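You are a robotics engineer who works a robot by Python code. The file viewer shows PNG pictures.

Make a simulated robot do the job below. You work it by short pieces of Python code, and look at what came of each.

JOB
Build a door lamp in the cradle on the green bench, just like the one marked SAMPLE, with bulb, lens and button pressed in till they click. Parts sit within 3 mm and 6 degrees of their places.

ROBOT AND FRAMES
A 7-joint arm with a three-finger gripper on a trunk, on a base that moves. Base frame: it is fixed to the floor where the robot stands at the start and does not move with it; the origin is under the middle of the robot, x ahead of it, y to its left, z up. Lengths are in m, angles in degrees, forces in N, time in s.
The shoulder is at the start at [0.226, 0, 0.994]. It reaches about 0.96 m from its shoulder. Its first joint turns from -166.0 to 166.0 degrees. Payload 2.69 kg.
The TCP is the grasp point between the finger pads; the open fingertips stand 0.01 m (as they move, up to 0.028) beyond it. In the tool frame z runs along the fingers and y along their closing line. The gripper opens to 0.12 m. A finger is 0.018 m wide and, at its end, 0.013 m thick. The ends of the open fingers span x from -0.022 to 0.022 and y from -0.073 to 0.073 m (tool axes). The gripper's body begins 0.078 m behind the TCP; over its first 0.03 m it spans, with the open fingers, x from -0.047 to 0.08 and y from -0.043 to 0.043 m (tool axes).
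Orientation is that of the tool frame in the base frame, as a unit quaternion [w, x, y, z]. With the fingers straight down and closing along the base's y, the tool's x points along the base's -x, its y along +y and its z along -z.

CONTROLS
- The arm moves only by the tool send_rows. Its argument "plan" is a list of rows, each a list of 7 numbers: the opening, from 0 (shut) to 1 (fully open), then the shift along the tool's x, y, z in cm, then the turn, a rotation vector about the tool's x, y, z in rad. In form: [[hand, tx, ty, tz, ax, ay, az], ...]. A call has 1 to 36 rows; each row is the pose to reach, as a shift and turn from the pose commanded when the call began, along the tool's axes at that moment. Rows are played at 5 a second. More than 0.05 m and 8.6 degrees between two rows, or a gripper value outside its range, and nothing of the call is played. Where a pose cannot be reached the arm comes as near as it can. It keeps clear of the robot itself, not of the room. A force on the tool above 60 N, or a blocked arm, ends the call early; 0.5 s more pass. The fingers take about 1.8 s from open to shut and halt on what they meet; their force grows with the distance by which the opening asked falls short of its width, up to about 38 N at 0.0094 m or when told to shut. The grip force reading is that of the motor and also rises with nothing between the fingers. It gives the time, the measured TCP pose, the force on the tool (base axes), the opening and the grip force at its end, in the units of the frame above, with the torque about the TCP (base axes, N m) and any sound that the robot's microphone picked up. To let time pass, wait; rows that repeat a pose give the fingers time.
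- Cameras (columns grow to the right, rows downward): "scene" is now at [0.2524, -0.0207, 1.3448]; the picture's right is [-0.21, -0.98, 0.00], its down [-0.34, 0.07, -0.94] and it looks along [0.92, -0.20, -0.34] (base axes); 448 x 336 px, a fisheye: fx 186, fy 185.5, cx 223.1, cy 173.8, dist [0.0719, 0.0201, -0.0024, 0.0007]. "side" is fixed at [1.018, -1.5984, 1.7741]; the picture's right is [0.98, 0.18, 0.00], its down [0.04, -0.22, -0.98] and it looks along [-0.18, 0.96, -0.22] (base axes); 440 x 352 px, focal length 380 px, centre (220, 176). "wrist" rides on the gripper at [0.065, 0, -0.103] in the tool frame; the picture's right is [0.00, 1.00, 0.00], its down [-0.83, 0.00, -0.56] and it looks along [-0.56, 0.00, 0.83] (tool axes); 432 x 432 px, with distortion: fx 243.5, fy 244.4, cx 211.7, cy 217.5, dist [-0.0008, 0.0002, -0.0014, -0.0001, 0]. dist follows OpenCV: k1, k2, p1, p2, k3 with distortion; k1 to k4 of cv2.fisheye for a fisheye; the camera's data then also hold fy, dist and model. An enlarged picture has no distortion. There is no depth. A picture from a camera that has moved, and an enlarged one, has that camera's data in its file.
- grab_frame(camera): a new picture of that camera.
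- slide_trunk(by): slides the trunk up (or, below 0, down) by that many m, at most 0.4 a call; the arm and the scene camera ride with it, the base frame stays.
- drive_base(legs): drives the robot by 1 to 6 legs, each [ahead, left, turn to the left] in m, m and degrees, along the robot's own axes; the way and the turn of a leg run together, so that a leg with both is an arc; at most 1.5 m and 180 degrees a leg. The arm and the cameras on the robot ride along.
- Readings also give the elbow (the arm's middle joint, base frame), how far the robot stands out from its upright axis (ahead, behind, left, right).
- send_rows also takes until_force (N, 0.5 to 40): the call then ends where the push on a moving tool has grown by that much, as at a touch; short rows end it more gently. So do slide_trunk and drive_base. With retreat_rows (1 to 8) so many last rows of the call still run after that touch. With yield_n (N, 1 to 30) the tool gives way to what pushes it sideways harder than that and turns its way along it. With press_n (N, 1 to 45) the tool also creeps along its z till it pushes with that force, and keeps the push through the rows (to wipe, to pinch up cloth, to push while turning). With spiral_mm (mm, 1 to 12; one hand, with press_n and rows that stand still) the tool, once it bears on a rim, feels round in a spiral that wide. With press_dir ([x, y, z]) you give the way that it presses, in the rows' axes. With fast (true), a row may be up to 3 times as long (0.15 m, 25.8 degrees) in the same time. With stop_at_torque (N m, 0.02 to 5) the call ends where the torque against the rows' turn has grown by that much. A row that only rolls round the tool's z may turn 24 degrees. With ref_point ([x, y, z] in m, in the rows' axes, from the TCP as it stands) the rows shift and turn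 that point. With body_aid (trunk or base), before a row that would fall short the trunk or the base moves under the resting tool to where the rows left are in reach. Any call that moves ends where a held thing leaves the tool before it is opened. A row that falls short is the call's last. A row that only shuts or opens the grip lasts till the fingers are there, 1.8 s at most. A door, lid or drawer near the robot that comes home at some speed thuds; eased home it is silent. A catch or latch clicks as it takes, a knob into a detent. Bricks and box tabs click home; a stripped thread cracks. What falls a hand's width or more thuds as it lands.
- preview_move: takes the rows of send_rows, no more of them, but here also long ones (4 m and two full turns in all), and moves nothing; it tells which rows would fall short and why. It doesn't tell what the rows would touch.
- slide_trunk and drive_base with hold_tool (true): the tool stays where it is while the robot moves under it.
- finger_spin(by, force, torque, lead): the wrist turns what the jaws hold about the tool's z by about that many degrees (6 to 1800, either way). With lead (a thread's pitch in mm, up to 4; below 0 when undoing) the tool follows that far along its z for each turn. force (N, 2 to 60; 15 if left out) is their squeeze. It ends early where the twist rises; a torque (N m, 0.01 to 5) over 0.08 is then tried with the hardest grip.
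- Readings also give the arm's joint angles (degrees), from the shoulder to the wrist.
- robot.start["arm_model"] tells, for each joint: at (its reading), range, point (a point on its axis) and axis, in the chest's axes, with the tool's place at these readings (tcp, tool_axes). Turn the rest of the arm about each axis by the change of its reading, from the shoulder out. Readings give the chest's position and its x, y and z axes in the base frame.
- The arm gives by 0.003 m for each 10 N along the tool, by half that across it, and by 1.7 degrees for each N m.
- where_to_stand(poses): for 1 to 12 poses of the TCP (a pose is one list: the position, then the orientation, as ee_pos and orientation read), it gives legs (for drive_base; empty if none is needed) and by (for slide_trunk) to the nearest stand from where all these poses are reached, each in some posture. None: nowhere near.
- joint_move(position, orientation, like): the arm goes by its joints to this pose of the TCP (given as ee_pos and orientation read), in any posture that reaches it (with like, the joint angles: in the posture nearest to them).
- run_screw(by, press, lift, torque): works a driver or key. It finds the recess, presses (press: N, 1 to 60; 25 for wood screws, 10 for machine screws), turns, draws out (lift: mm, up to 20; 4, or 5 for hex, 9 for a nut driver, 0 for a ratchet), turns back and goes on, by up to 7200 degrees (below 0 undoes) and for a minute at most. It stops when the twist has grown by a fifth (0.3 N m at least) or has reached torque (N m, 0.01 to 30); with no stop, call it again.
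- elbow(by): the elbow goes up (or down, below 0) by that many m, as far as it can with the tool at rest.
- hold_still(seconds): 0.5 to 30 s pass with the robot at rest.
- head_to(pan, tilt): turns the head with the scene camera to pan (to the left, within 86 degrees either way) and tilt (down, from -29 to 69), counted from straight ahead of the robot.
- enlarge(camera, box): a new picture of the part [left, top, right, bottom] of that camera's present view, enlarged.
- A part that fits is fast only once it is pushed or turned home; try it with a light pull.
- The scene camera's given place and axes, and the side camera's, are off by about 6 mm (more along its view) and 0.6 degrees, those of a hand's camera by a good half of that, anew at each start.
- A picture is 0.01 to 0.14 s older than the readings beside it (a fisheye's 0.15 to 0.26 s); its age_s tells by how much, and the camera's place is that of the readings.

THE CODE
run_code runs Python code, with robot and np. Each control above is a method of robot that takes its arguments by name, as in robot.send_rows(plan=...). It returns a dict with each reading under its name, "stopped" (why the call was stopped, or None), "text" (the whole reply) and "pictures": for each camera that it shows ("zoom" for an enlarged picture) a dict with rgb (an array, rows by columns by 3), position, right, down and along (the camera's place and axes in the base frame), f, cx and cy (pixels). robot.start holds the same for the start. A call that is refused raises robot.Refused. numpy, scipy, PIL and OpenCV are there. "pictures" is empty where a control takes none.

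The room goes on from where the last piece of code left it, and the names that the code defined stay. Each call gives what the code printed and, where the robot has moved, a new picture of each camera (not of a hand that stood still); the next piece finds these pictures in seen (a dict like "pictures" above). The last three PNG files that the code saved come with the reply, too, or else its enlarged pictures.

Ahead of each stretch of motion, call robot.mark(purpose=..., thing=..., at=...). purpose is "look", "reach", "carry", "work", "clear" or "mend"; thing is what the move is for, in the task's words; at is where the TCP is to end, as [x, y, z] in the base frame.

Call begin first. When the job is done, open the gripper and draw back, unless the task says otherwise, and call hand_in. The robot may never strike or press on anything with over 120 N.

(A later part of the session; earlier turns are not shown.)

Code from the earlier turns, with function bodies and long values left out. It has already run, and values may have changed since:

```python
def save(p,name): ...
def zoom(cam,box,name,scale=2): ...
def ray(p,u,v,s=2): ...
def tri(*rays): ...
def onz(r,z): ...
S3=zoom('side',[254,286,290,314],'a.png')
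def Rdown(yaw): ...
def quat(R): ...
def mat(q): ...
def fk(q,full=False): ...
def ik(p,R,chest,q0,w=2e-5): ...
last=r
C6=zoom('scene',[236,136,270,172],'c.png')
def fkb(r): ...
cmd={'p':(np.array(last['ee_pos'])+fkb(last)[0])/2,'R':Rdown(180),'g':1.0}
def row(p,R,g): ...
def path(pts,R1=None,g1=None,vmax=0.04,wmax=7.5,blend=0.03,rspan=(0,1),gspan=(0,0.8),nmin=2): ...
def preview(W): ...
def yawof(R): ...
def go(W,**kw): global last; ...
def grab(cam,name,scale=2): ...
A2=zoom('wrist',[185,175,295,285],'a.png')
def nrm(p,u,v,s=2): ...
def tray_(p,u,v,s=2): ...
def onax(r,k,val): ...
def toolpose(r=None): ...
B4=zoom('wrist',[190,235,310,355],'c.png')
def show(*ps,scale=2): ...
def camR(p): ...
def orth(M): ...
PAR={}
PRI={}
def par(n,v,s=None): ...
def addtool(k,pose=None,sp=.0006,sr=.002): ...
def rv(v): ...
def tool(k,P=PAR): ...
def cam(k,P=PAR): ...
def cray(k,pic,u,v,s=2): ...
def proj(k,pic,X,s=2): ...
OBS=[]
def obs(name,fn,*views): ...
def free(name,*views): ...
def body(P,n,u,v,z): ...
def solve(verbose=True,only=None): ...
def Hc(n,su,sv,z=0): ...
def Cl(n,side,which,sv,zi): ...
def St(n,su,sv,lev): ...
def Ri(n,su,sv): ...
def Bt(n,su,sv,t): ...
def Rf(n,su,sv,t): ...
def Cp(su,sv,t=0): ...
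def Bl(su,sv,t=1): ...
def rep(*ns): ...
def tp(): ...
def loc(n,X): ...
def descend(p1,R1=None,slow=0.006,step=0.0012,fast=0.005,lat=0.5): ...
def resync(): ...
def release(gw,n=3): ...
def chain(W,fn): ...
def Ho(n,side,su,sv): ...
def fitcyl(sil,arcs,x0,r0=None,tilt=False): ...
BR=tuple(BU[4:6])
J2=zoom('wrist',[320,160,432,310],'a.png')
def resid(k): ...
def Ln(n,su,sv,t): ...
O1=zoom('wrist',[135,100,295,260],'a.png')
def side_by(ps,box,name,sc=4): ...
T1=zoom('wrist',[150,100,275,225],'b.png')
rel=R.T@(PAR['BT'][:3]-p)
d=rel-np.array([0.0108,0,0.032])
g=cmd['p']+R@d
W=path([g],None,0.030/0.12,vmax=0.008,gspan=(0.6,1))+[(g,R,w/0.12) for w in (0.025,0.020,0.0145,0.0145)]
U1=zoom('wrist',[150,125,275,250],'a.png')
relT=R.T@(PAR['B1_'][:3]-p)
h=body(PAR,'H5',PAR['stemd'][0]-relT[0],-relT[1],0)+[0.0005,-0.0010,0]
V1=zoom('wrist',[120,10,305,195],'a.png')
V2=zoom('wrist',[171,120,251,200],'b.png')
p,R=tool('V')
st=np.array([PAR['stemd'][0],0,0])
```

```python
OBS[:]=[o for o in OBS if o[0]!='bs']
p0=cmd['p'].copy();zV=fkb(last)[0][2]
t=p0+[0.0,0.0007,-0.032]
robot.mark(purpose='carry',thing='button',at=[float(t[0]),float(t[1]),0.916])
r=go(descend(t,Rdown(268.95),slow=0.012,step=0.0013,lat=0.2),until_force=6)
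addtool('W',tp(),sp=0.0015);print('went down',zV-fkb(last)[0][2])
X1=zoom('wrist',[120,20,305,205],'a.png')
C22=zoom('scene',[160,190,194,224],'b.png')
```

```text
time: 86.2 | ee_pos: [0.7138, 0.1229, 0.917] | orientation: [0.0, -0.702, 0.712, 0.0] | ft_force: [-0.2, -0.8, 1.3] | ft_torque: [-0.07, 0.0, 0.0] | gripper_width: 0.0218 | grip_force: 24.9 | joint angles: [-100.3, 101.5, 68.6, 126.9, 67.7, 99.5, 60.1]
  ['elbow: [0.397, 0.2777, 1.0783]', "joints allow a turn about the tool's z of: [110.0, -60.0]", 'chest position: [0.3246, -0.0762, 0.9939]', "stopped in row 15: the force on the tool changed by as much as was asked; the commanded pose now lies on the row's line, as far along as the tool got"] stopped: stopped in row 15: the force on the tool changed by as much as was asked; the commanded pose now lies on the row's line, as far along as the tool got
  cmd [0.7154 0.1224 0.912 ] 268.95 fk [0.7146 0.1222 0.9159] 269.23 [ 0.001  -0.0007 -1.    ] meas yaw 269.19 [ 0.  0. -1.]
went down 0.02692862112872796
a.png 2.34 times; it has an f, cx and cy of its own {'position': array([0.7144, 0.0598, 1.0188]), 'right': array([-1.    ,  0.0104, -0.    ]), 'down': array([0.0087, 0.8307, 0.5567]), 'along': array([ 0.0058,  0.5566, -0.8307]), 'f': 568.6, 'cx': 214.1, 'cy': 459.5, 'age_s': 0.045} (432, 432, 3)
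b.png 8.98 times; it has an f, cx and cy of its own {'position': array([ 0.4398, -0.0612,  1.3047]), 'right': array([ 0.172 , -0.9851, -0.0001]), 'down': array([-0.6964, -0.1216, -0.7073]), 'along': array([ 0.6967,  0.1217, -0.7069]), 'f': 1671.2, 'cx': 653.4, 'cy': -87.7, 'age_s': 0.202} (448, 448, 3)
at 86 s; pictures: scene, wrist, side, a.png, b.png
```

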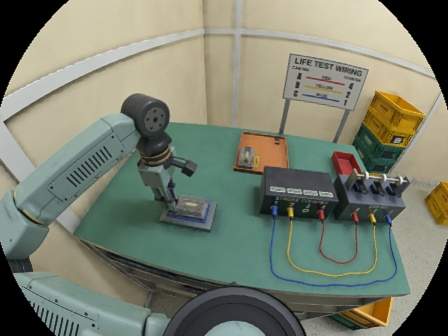

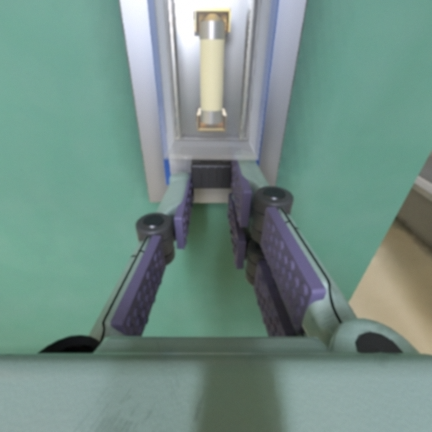

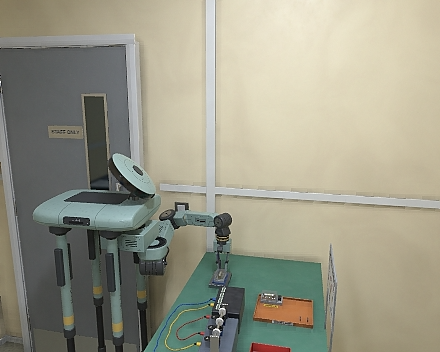

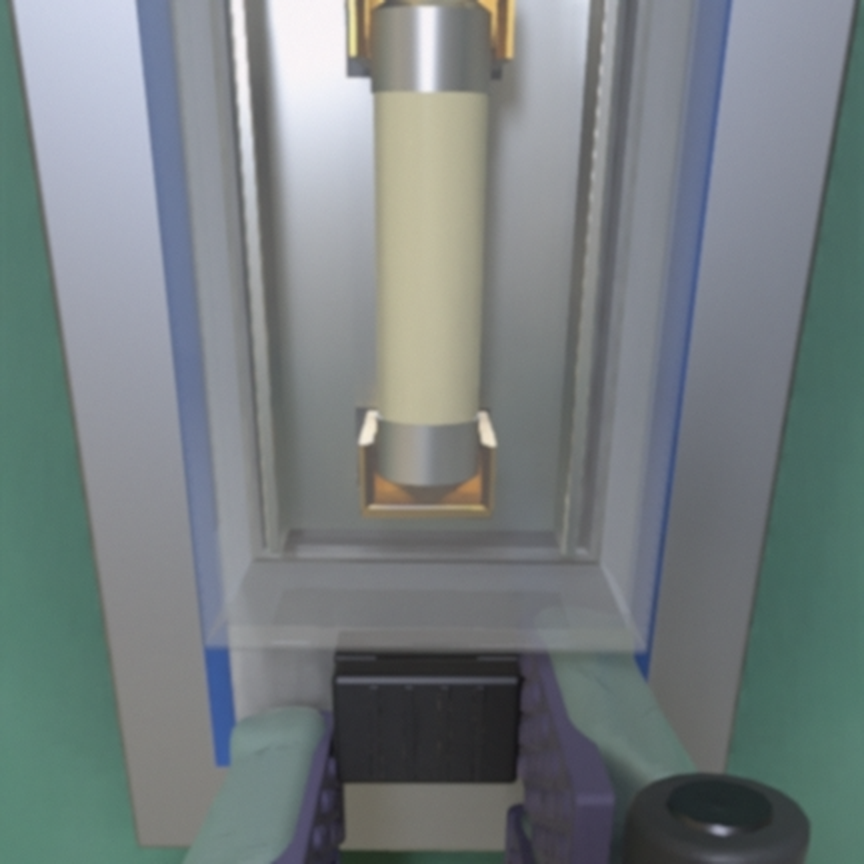

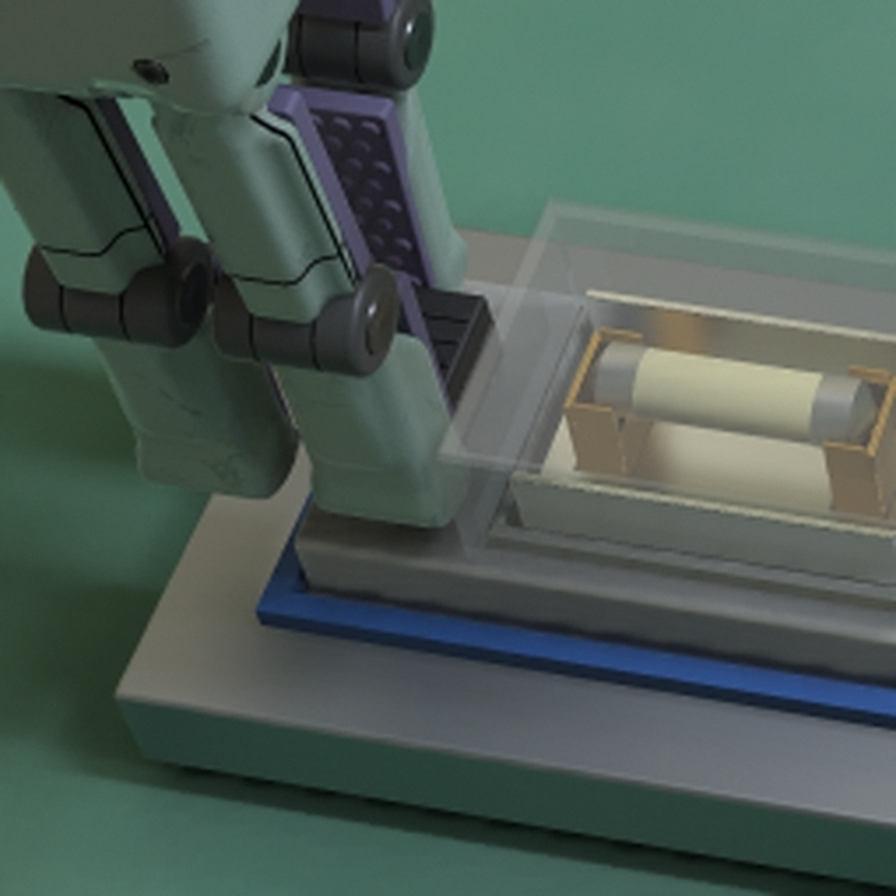

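```python
cmd['p'][2]=0.9165;p0=cmd['p'].copy()
robot.mark(purpose='work',thing='button',at=[float(p0[0]),float(p0[1]),0.9155])
r=go(descend(p0+[0,0,-0.009],slow=0.01,step=0.0012),until_force=16)
print('went down',zV-fkb(last)[0][2])
X2=zoom('wrist',[120,20,305,205],'a.png')
C23=zoom('scene',[160,190,194,224],'b.png')
```

```text
time: 88.5 | ee_pos: [0.7151, 0.122, 0.9167] | orientation: [0.0, -0.699, 0.715, -0.003] | ft_force: [0.9, -0.7, 2.9] | ft_torque: [-0.05, 0.01, -0.04] | gripper_width: 0.0218 | grip_force: 24.4 | joint angles: [-101.6, 104.6, 70.2, 127.0, 66.3, 96.1, 61.9]
  ['elbow: [0.3896, 0.2685, 1.0984]', "joints allow a turn about the tool's z of: [110.0, -40.0]", 'chest position: [0.3244, -0.075, 0.9949]', 'heard: snap', "stopped in row 8: the force on the tool changed by as much as was asked; the commanded pose now lies on the row's line, as far along as the tool got"] stopped: stopped in row 8: the force on the tool changed by as much as was asked; the commanded pose now lies on the row's line, as far along as the tool got
  cmd [0.7154 0.1224 0.9075] 268.95 fk [0.7147 0.1232 0.9155] 268.81 [ 0.0029 -0.0028 -1.    ] meas yaw 268.7 [ 0.0042 -0.0043 -1.    ]
went down 0.02734856062529445
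a.png 2.34 times; it has an f, cx and cy of its own {'position': array([0.7152, 0.0587, 1.0189]), 'right': array([-0.9999,  0.0152, -0.0031]), 'down': array([0.0109, 0.8329, 0.5533]), 'along': array([ 0.011 ,  0.5533, -0.8329]), 'f': 568.6, 'cx': 214.1, 'cy': 459.5, 'age_s': 0.034} (432, 432, 3)
b.png 8.98 times; it has an f, cx and cy of its own {'position': array([ 0.4397, -0.0612,  1.305 ]), 'right': array([ 0.172 , -0.9851, -0.0001]), 'down': array([-0.6964, -0.1216, -0.7073]), 'along': array([ 0.6967,  0.1217, -0.7069]), 'f': 1671.2, 'cx': 653.4, 'cy': -87.7, 'age_s': 0.191} (448, 448, 3)
at 88 s; pictures: scene, wrist, side, a.png, b.png
```

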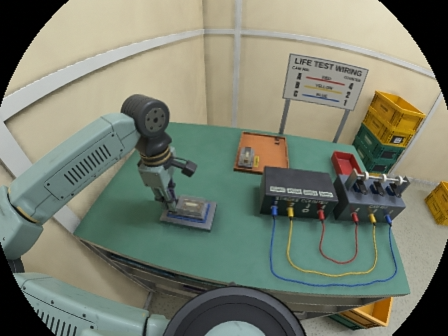

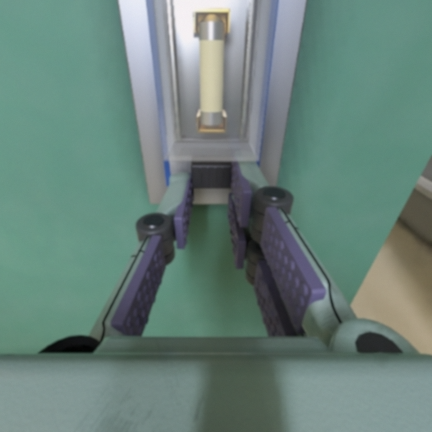

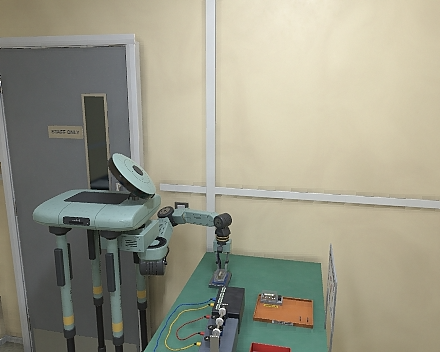

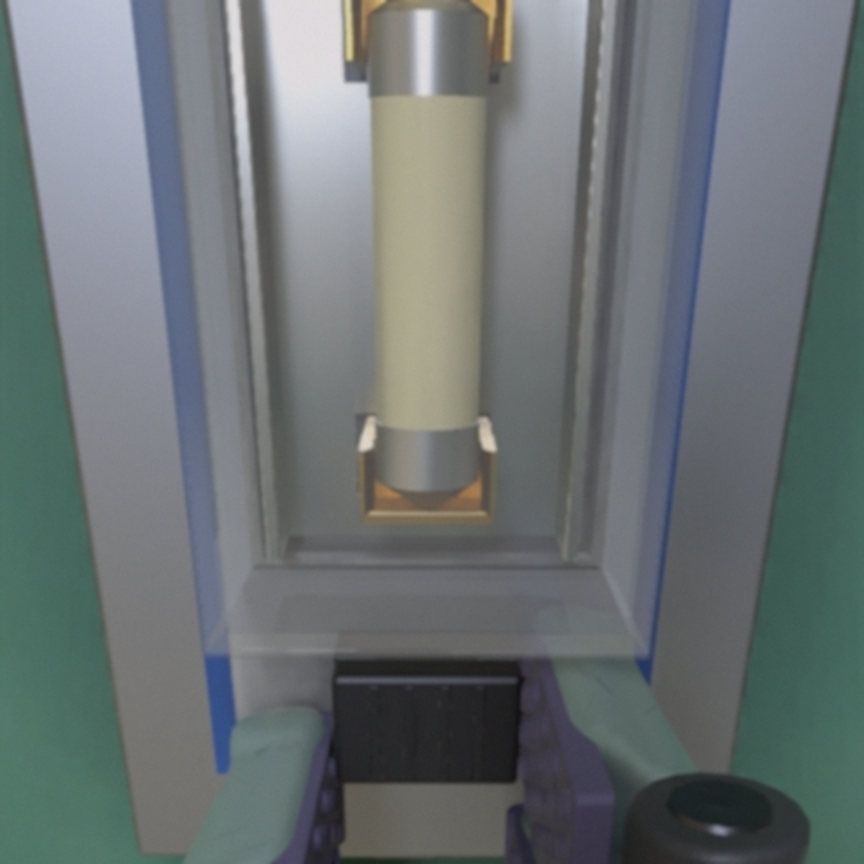

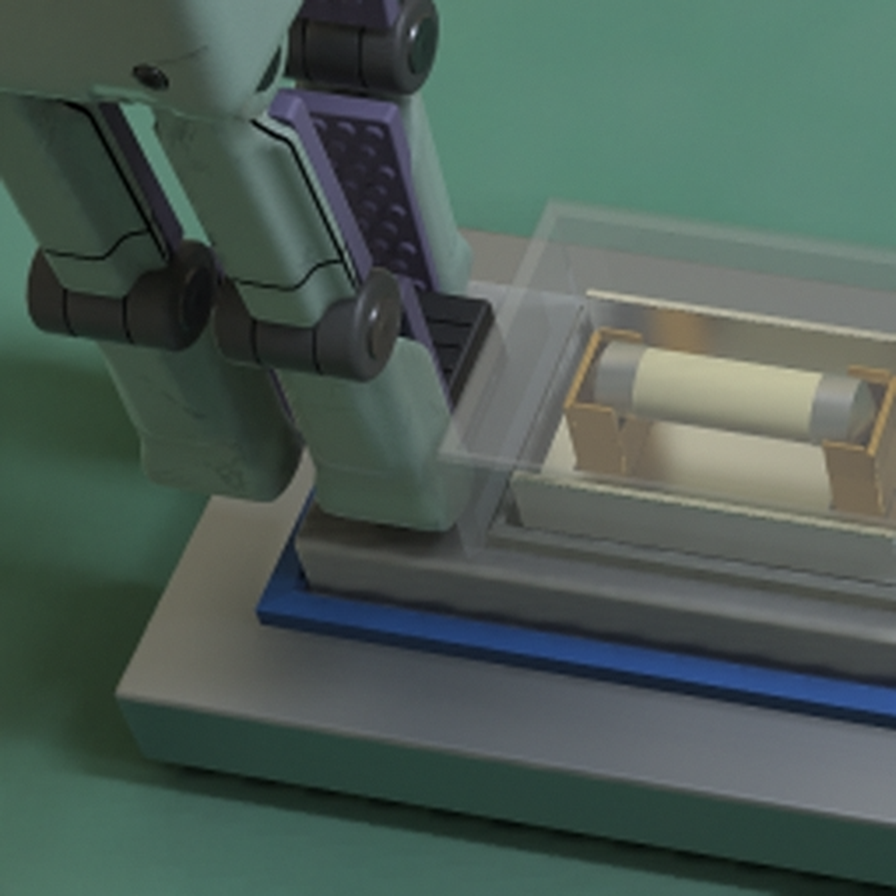

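```python
cmd['p'][2]=0.9155;p0=cmd['p'].copy();R=cmd['R'];g0=cmd['g']
robot.mark(purpose='work',thing='button',at=[float(p0[0]),float(p0[1]),0.918])
r=go([(p0+[0,0,0.0013],R,g0),(p0+[0,0,0.0026],R,g0)])
X3=zoom('wrist',[120,20,305,205],'a.png')
C24=zoom('scene',[160,190,194,224],'b.png')
side_by([C23,C24],(110,190,290,350),'b.png',3)
```

```text
time: 89.1 | ee_pos: [0.7152, 0.1226, 0.9178] | orientation: [0.0, -0.699, 0.715, -0.003] | ft_force: [0.0, -0.6, -0.9] | ft_torque: [0.02, 0.01, 0.01] | gripper_width: 0.0218 | grip_force: 24.2 | joint angles: [-101.6, 104.6, 70.0, 126.9, 66.1, 96.3, 61.9]
  ['elbow: [0.3902, 0.2691, 1.0986]', "joints allow a turn about the tool's z of: [110.0, -40.0]", 'chest position: [0.3245, -0.0749, 0.995]'] stopped: None
  cmd [0.7154 0.1224 0.9181] 268.95 fk [0.7144 0.1232 0.9169] 268.83 [ 0.002  -0.0039 -1.    ] meas yaw 268.7 [ 0.0042 -0.0043 -1.    ]
a.png 2.34 times; it has an f, cx and cy of its own {'position': array([0.7138, 0.0584, 1.0211]), 'right': array([-0.9999,  0.0169, -0.0015]), 'down': array([0.0132, 0.8329, 0.5533]), 'along': array([ 0.0106,  0.5532, -0.833 ]), 'f': 568.6, 'cx': 214.1, 'cy': 459.5, 'age_s': 0.042} (432, 432, 3)
b.png 8.98 times; it has an f, cx and cy of its own {'position': array([ 0.4399, -0.0611,  1.305 ]), 'right': array([ 0.172 , -0.9851,  0.    ]), 'down': array([-0.6965, -0.1216, -0.7072]), 'along': array([ 0.6967,  0.1217, -0.707 ]), 'f': 1671.2, 'cx': 653.4, 'cy': -87.7, 'age_s': 0.199} (448, 448, 3)
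at 89 s; pictures: scene, wrist, side, a.png, b.png
```

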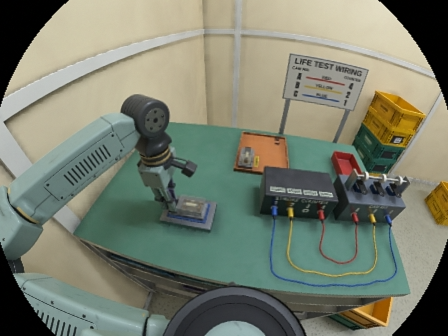

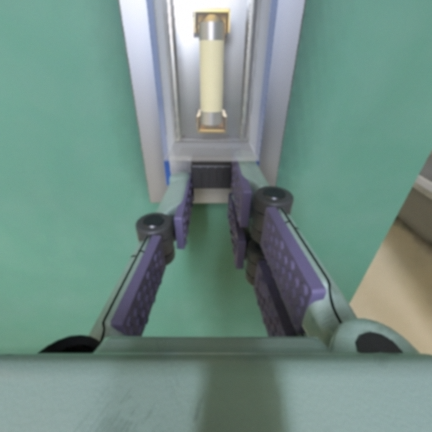

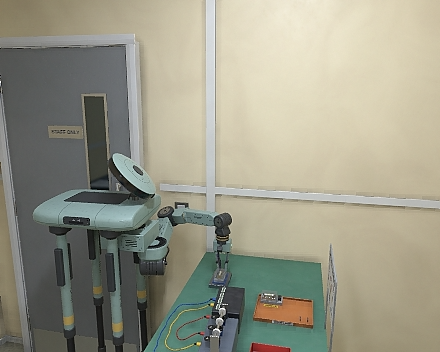

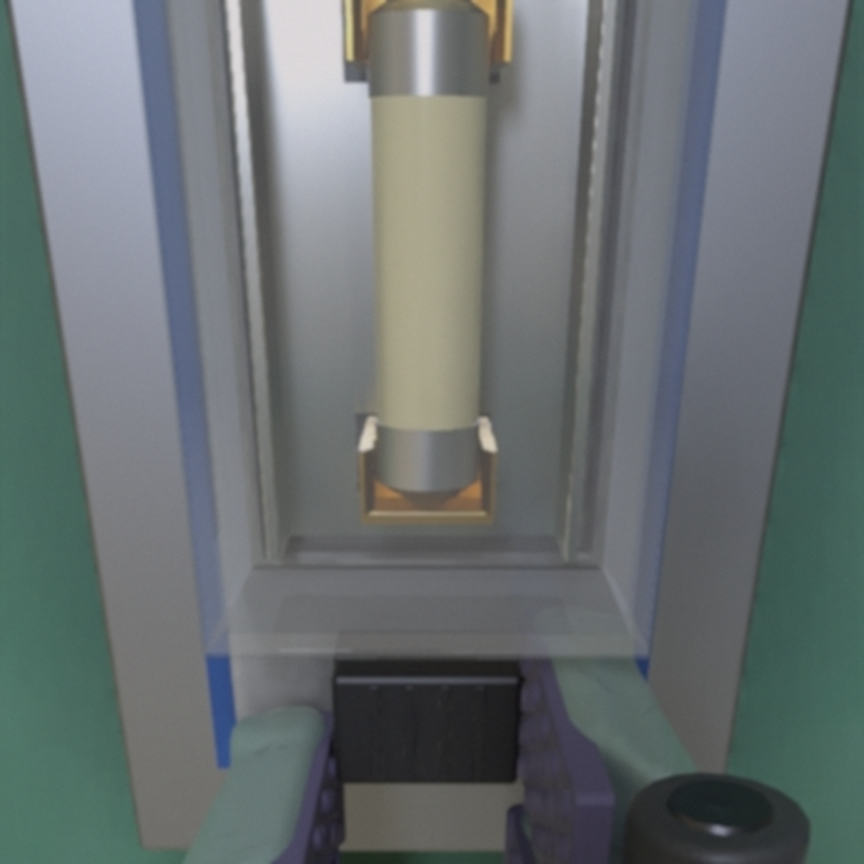

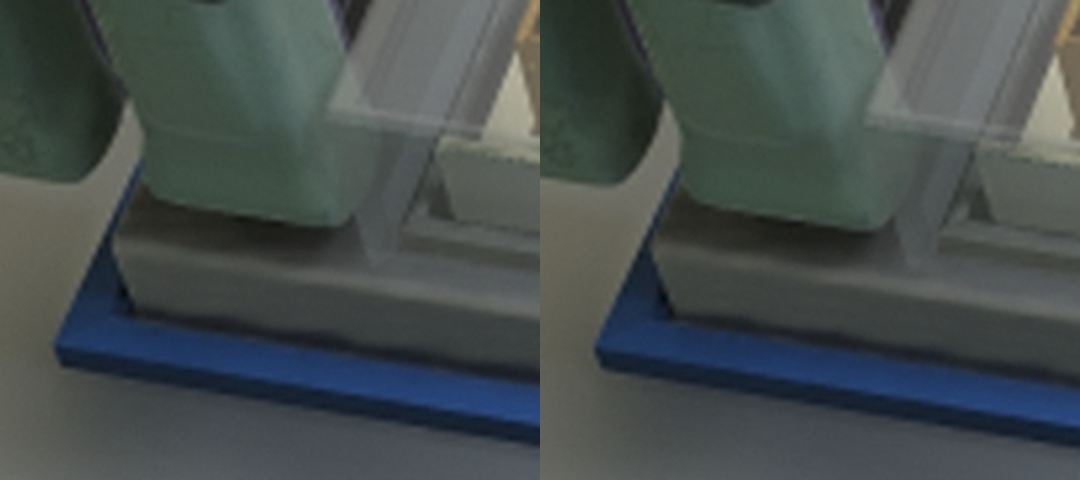

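```python
p=p0+[0,0,0.0002]
robot.mark(purpose='clear',thing='door lamp',at=[float(p[0]),float(p[1]+0.004),1.03])
W=[(p0+[0,0,0.001],R,g0),(p,R,g0),(p,R,0.022/0.12),(p,R,0.036/0.12),(p,R,0.036/0.12)]
W=chain(W,lambda:path([[p[0],p[1]+0.004,0.95],[p[0],p[1]+0.004,1.03]],None,0.09/0.12,vmax=0.025,gspan=(0.3,1)))
r=go(W);addtool('Z',tp(),sp=0.0015)
Z1=zoom('wrist',[135,0,290,155],'a.png')
C25=zoom('scene',[160,185,222,236],'b.png')
S28=zoom('side',[200,258,245,294],'c.png')
```

```text
time: 92.0 | ee_pos: [0.717, 0.1266, 1.0288] | orientation: [-0.001, -0.7, 0.714, -0.001] | ft_force: [-0.7, -0.2, 1.1] | ft_torque: [-0.01, 0.01, 0.02] | gripper_width: 0.09 | grip_force: 0.0 | joint angles: [-99.5, 110.7, 58.2, 115.3, 56.2, 107.0, 64.1]
  ['elbow: [0.4012, 0.2553, 1.1406]', "joints allow a turn about the tool's z of: [110.0, 0.0]", 'chest position: [0.3245, -0.0749, 0.9952]'] stopped: None
  cmd [0.7154 0.1264 1.03  ] 268.95 fk [0.7147 0.1278 1.0292] 268.89 [ 0.0013 -0.0026 -1.    ] meas yaw 268.87 [-0.     -0.0028 -1.    ]
a.png 2.79 times; it has an f, cx and cy of its own {'position': array([0.7155, 0.063 , 1.1327]), 'right': array([-0.9999,  0.0156,  0.0001]), 'down': array([0.0131, 0.8329, 0.5532]), 'along': array([ 0.0085,  0.5531, -0.8331]), 'f': 679.0, 'cx': 213.6, 'cy': 603.9, 'age_s': 0.031} (432, 432, 3)
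b.png 6.79 times; it has an f, cx and cy of its own {'position': array([ 0.4399, -0.0611,  1.3052]), 'right': array([ 0.172 , -0.9851,  0.    ]), 'down': array([-0.6965, -0.1216, -0.7071]), 'along': array([ 0.6966,  0.1216, -0.7071]), 'f': 1263.8, 'cx': 455.0, 'cy': -39.6, 'age_s': 0.189} (448, 448, 3)
c.png 9.78 times; it has an f, cx and cy of its own {'position': array([ 1.018 , -1.5984,  1.7741]), 'right': array([0.9832, 0.1824, 0.    ]), 'down': array([ 0.0401, -0.2161, -0.9755]), 'along': array([-0.1779,  0.9592, -0.2198]), 'f': 3711.7, 'cx': 195.6, 'cy': -801.8, 'age_s': 0.033} (352, 440, 3)
at 92 s; pictures: scene, wrist, side, a.png, b.png, c.png
```

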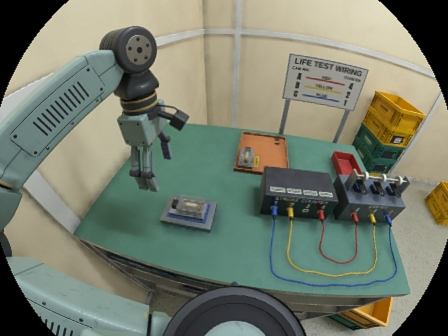

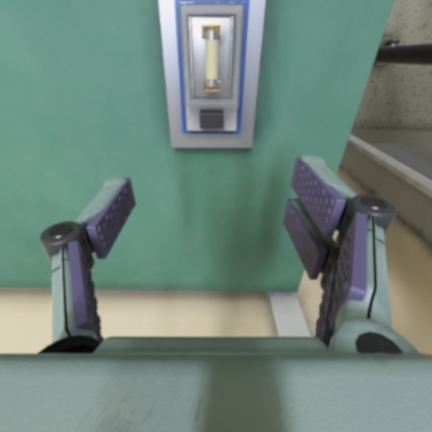

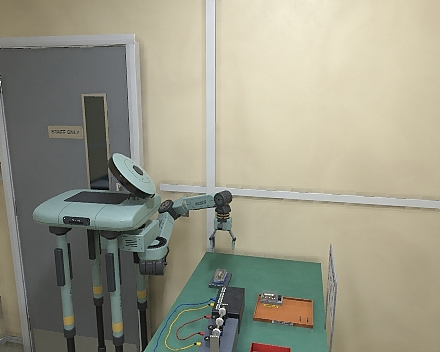

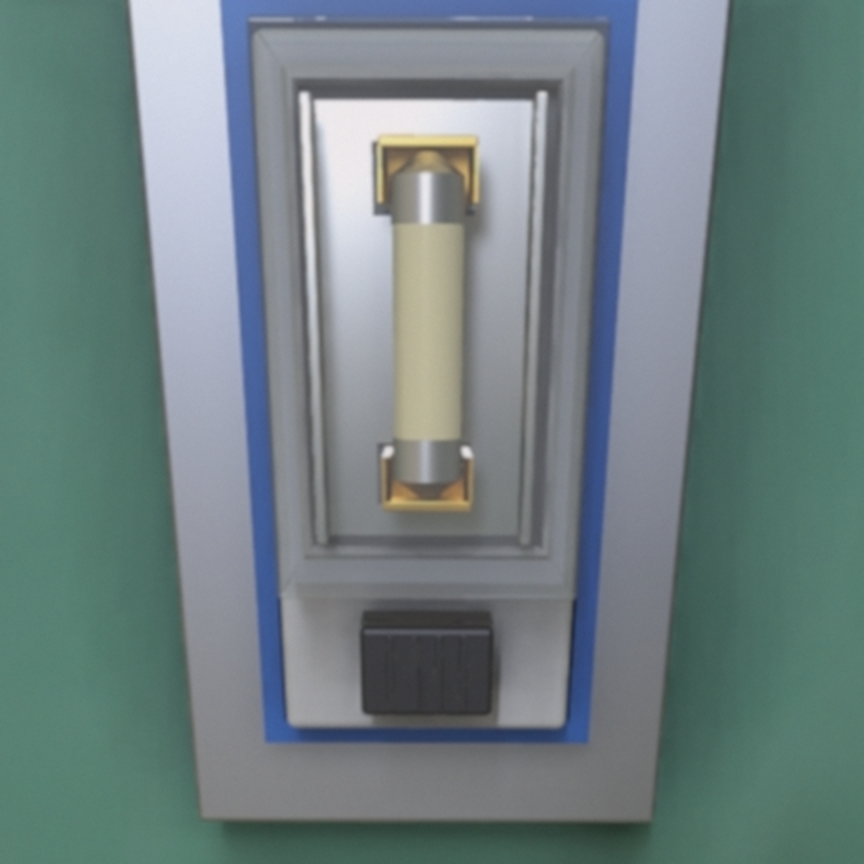

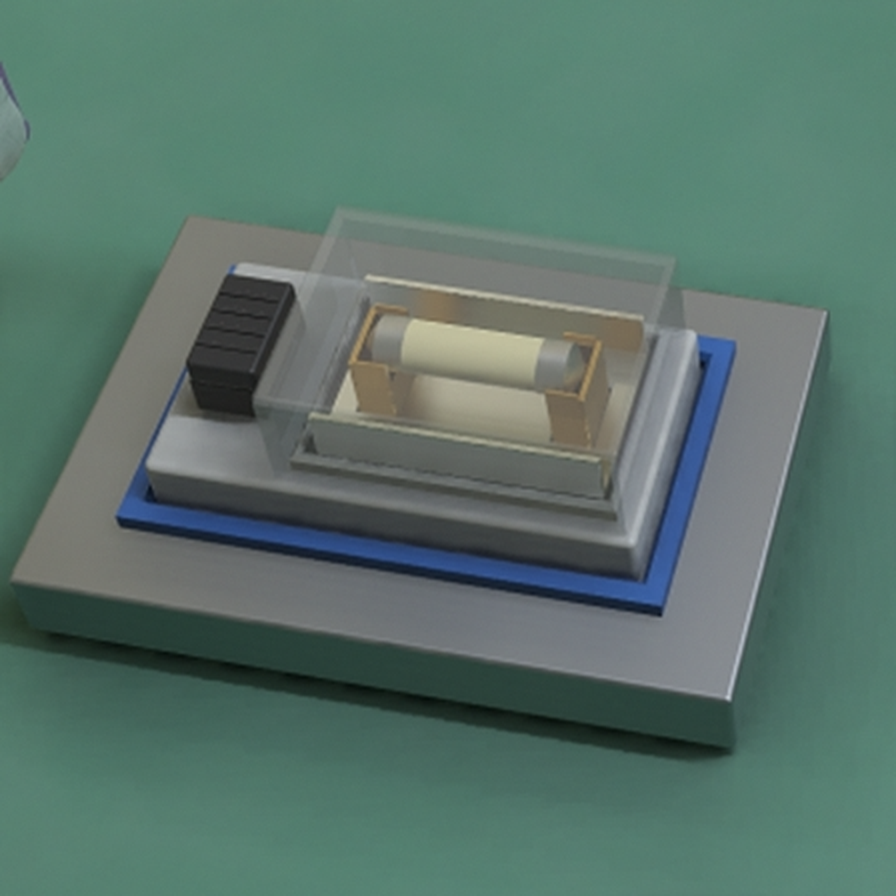

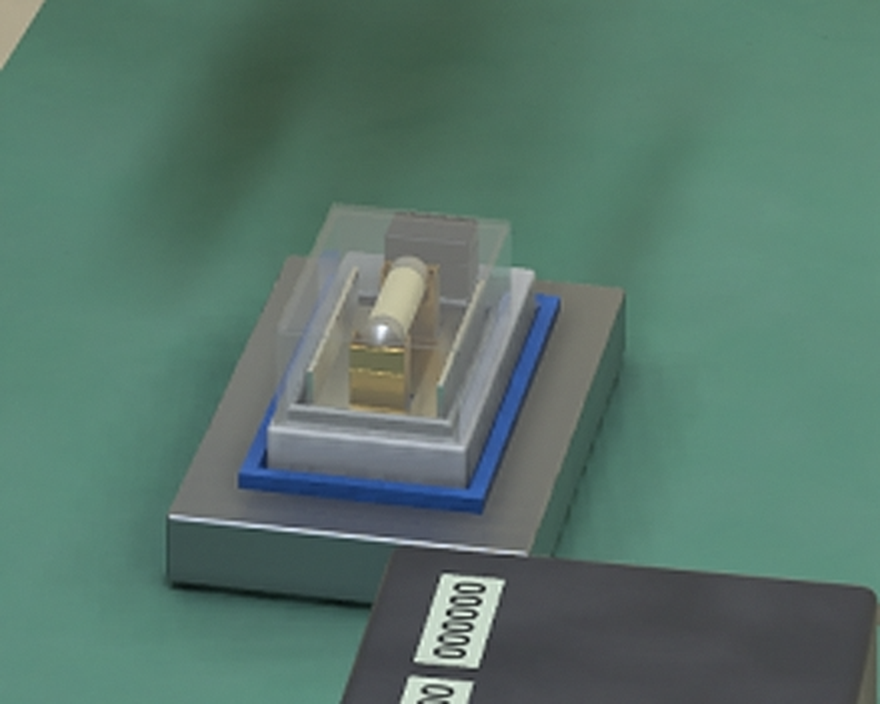

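```python
obs('bl',Bl(-1,-1),('Z',Z1,(265,742)));obs('bl',Bl(-1,1),('Z',Z1,(588,743)));obs('cp',Cp(-1,-1),('Z',Z1,(199,820),3));obs('cp',Cp(-1,1),('Z',Z1,(653,822),3))
for args,uv in [((1,1,-1,5),(377,135)),((1,1,1,5),(479,136)),((-1,1,-1,5),(385,511)),((-1,1,1,5),(472,511))]: obs('clip',Cl('H7',*args),('Z',Z1,uv))
solve(only=['t_Z'],verbose=False)
T=lambda z,c,s:(loc('H7',tri(cray('Z',Z1,*z),cray('c1',C25,*c),cray('s',S28,*s))[0])*1000).round(1)
print('housing corner',T((287,728),(237,263),(535,270)),'expected [-47.4 -24.7 0]')
print('button corner',T((363,715),(228,275),(479,219)),'sample [-41.2 11 15.5]')
print('lens corner',T((279,598),(336,206),(513,222)),'sample [-21 23.5 25.3]')
print('reflector corner',T((316,545),(366,276),(486,281)),'sample [-15.6 -16.5 12.4]')
x=fitcyl([('Z',Z1,[(391,180),(392,220),(394,445),(395,475),(465,180),(464,220),(461,445),(461,475)]),('c1',C25,[(412,318),(535,336),(408,364),(530,386)])],[('Z',Z1,(428,223),1),('Z',Z1,(428,440),-1)],[0.714,0.065,0.897,4.7],r0=BR);print('bulb',loc('H7',x[:3])*1000,'sample [12.1 -0.4 17.3]')
zoom('side',[248,280,320,336],'a.png');zoom('scene',[230,120,410,300],'b.png');
```

```text
rms 0.6122285034569376
housing corner [-48.2 -24.2  -0.6] expected [-47.4 -24.7 0]
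button corner [-42.  -10.1  15. ] sample [-41.2 11 15.5]
lens corner [-22.4 -22.4  25.3] sample [-21 23.5 25.3]
reflector corner [-16.7 -17.1  11.4] sample [-15.6 -16.5 12.4]
cyl [ 0.7142  0.0648  0.8965  4.6977  0.0052  0.013  -0.    ] 269.15855768943834 res mm 1.0012535892893784
bulb [11.8144  0.0727 15.7287] sample [12.1 -0.4 17.3]
a.png 6.11 times; it has an f, cx and cy of its own {'position': array([ 1.018 , -1.5984,  1.7741]), 'right': array([0.9832, 0.1824, 0.    ]), 'down': array([ 0.0401, -0.2161, -0.9755]), 'along': array([-0.1779,  0.9592, -0.2198]), 'f': 2319.8, 'cx': -171.1, 'cy': -630.7, 'age_s': 0.033} (352, 440, 3)
b.png 1.55 times; it has an f, cx and cy of its own {'position': array([ 0.4399, -0.0611,  1.3052]), 'right': array([ 0.172 , -0.9851,  0.    ]), 'down': array([-0.6965, -0.1216, -0.7071]), 'along': array([ 0.6966,  0.1216, -0.7071]), 'f': 287.9, 'cx': -10.9, 'cy': 126.1, 'age_s': 0.189} (448, 448, 3)
at 92 s; pictures: a.png, b.png
```

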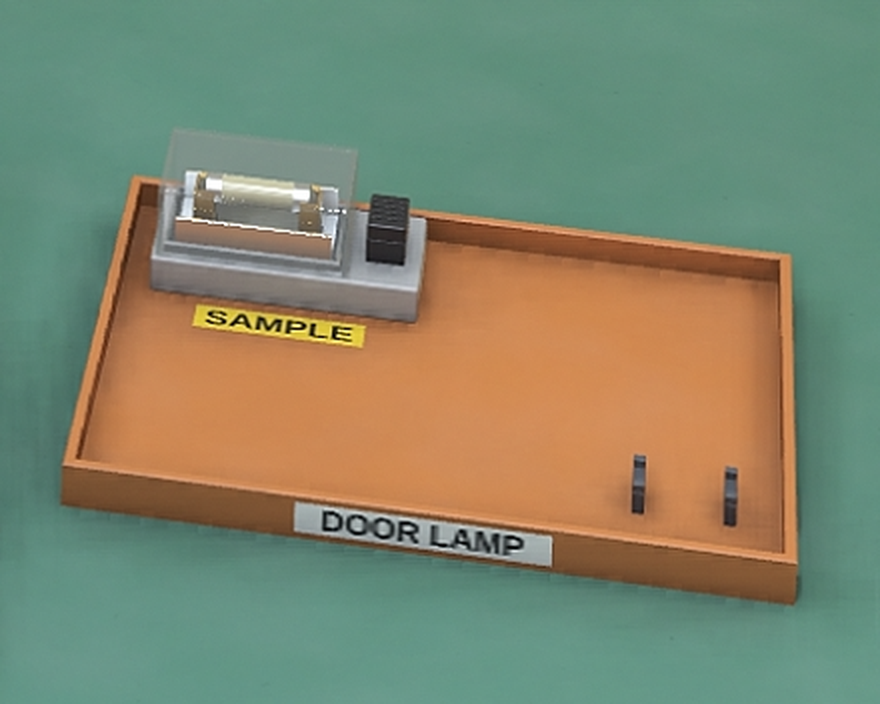

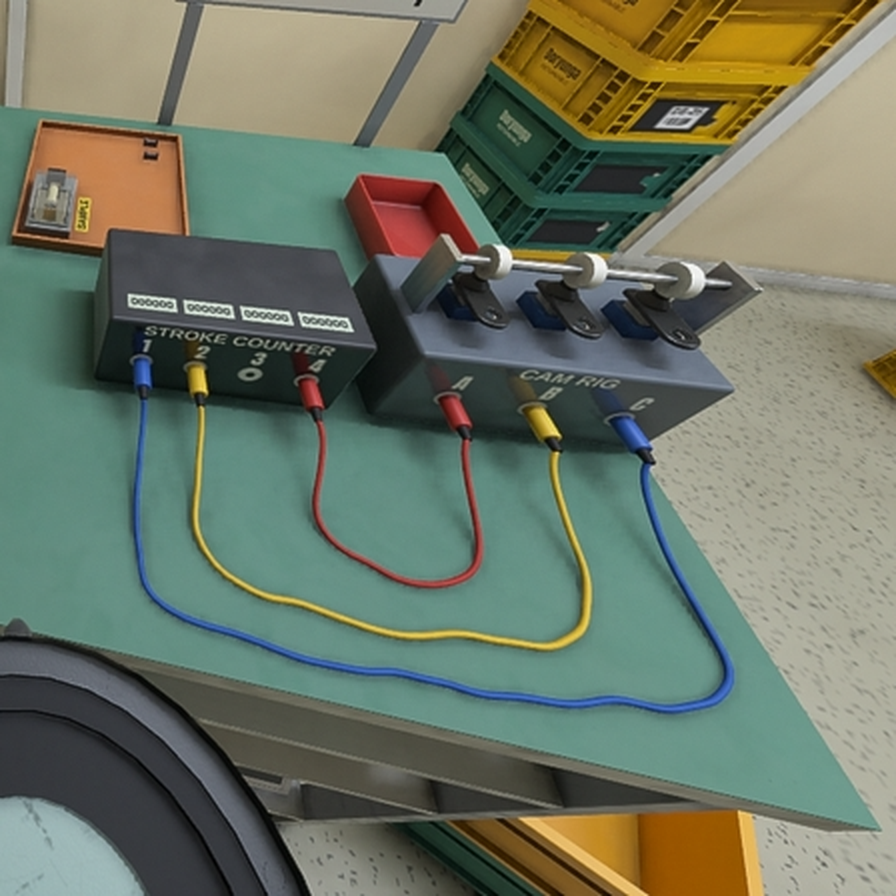

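Request:
hand_in()

```text
Handed in.
```

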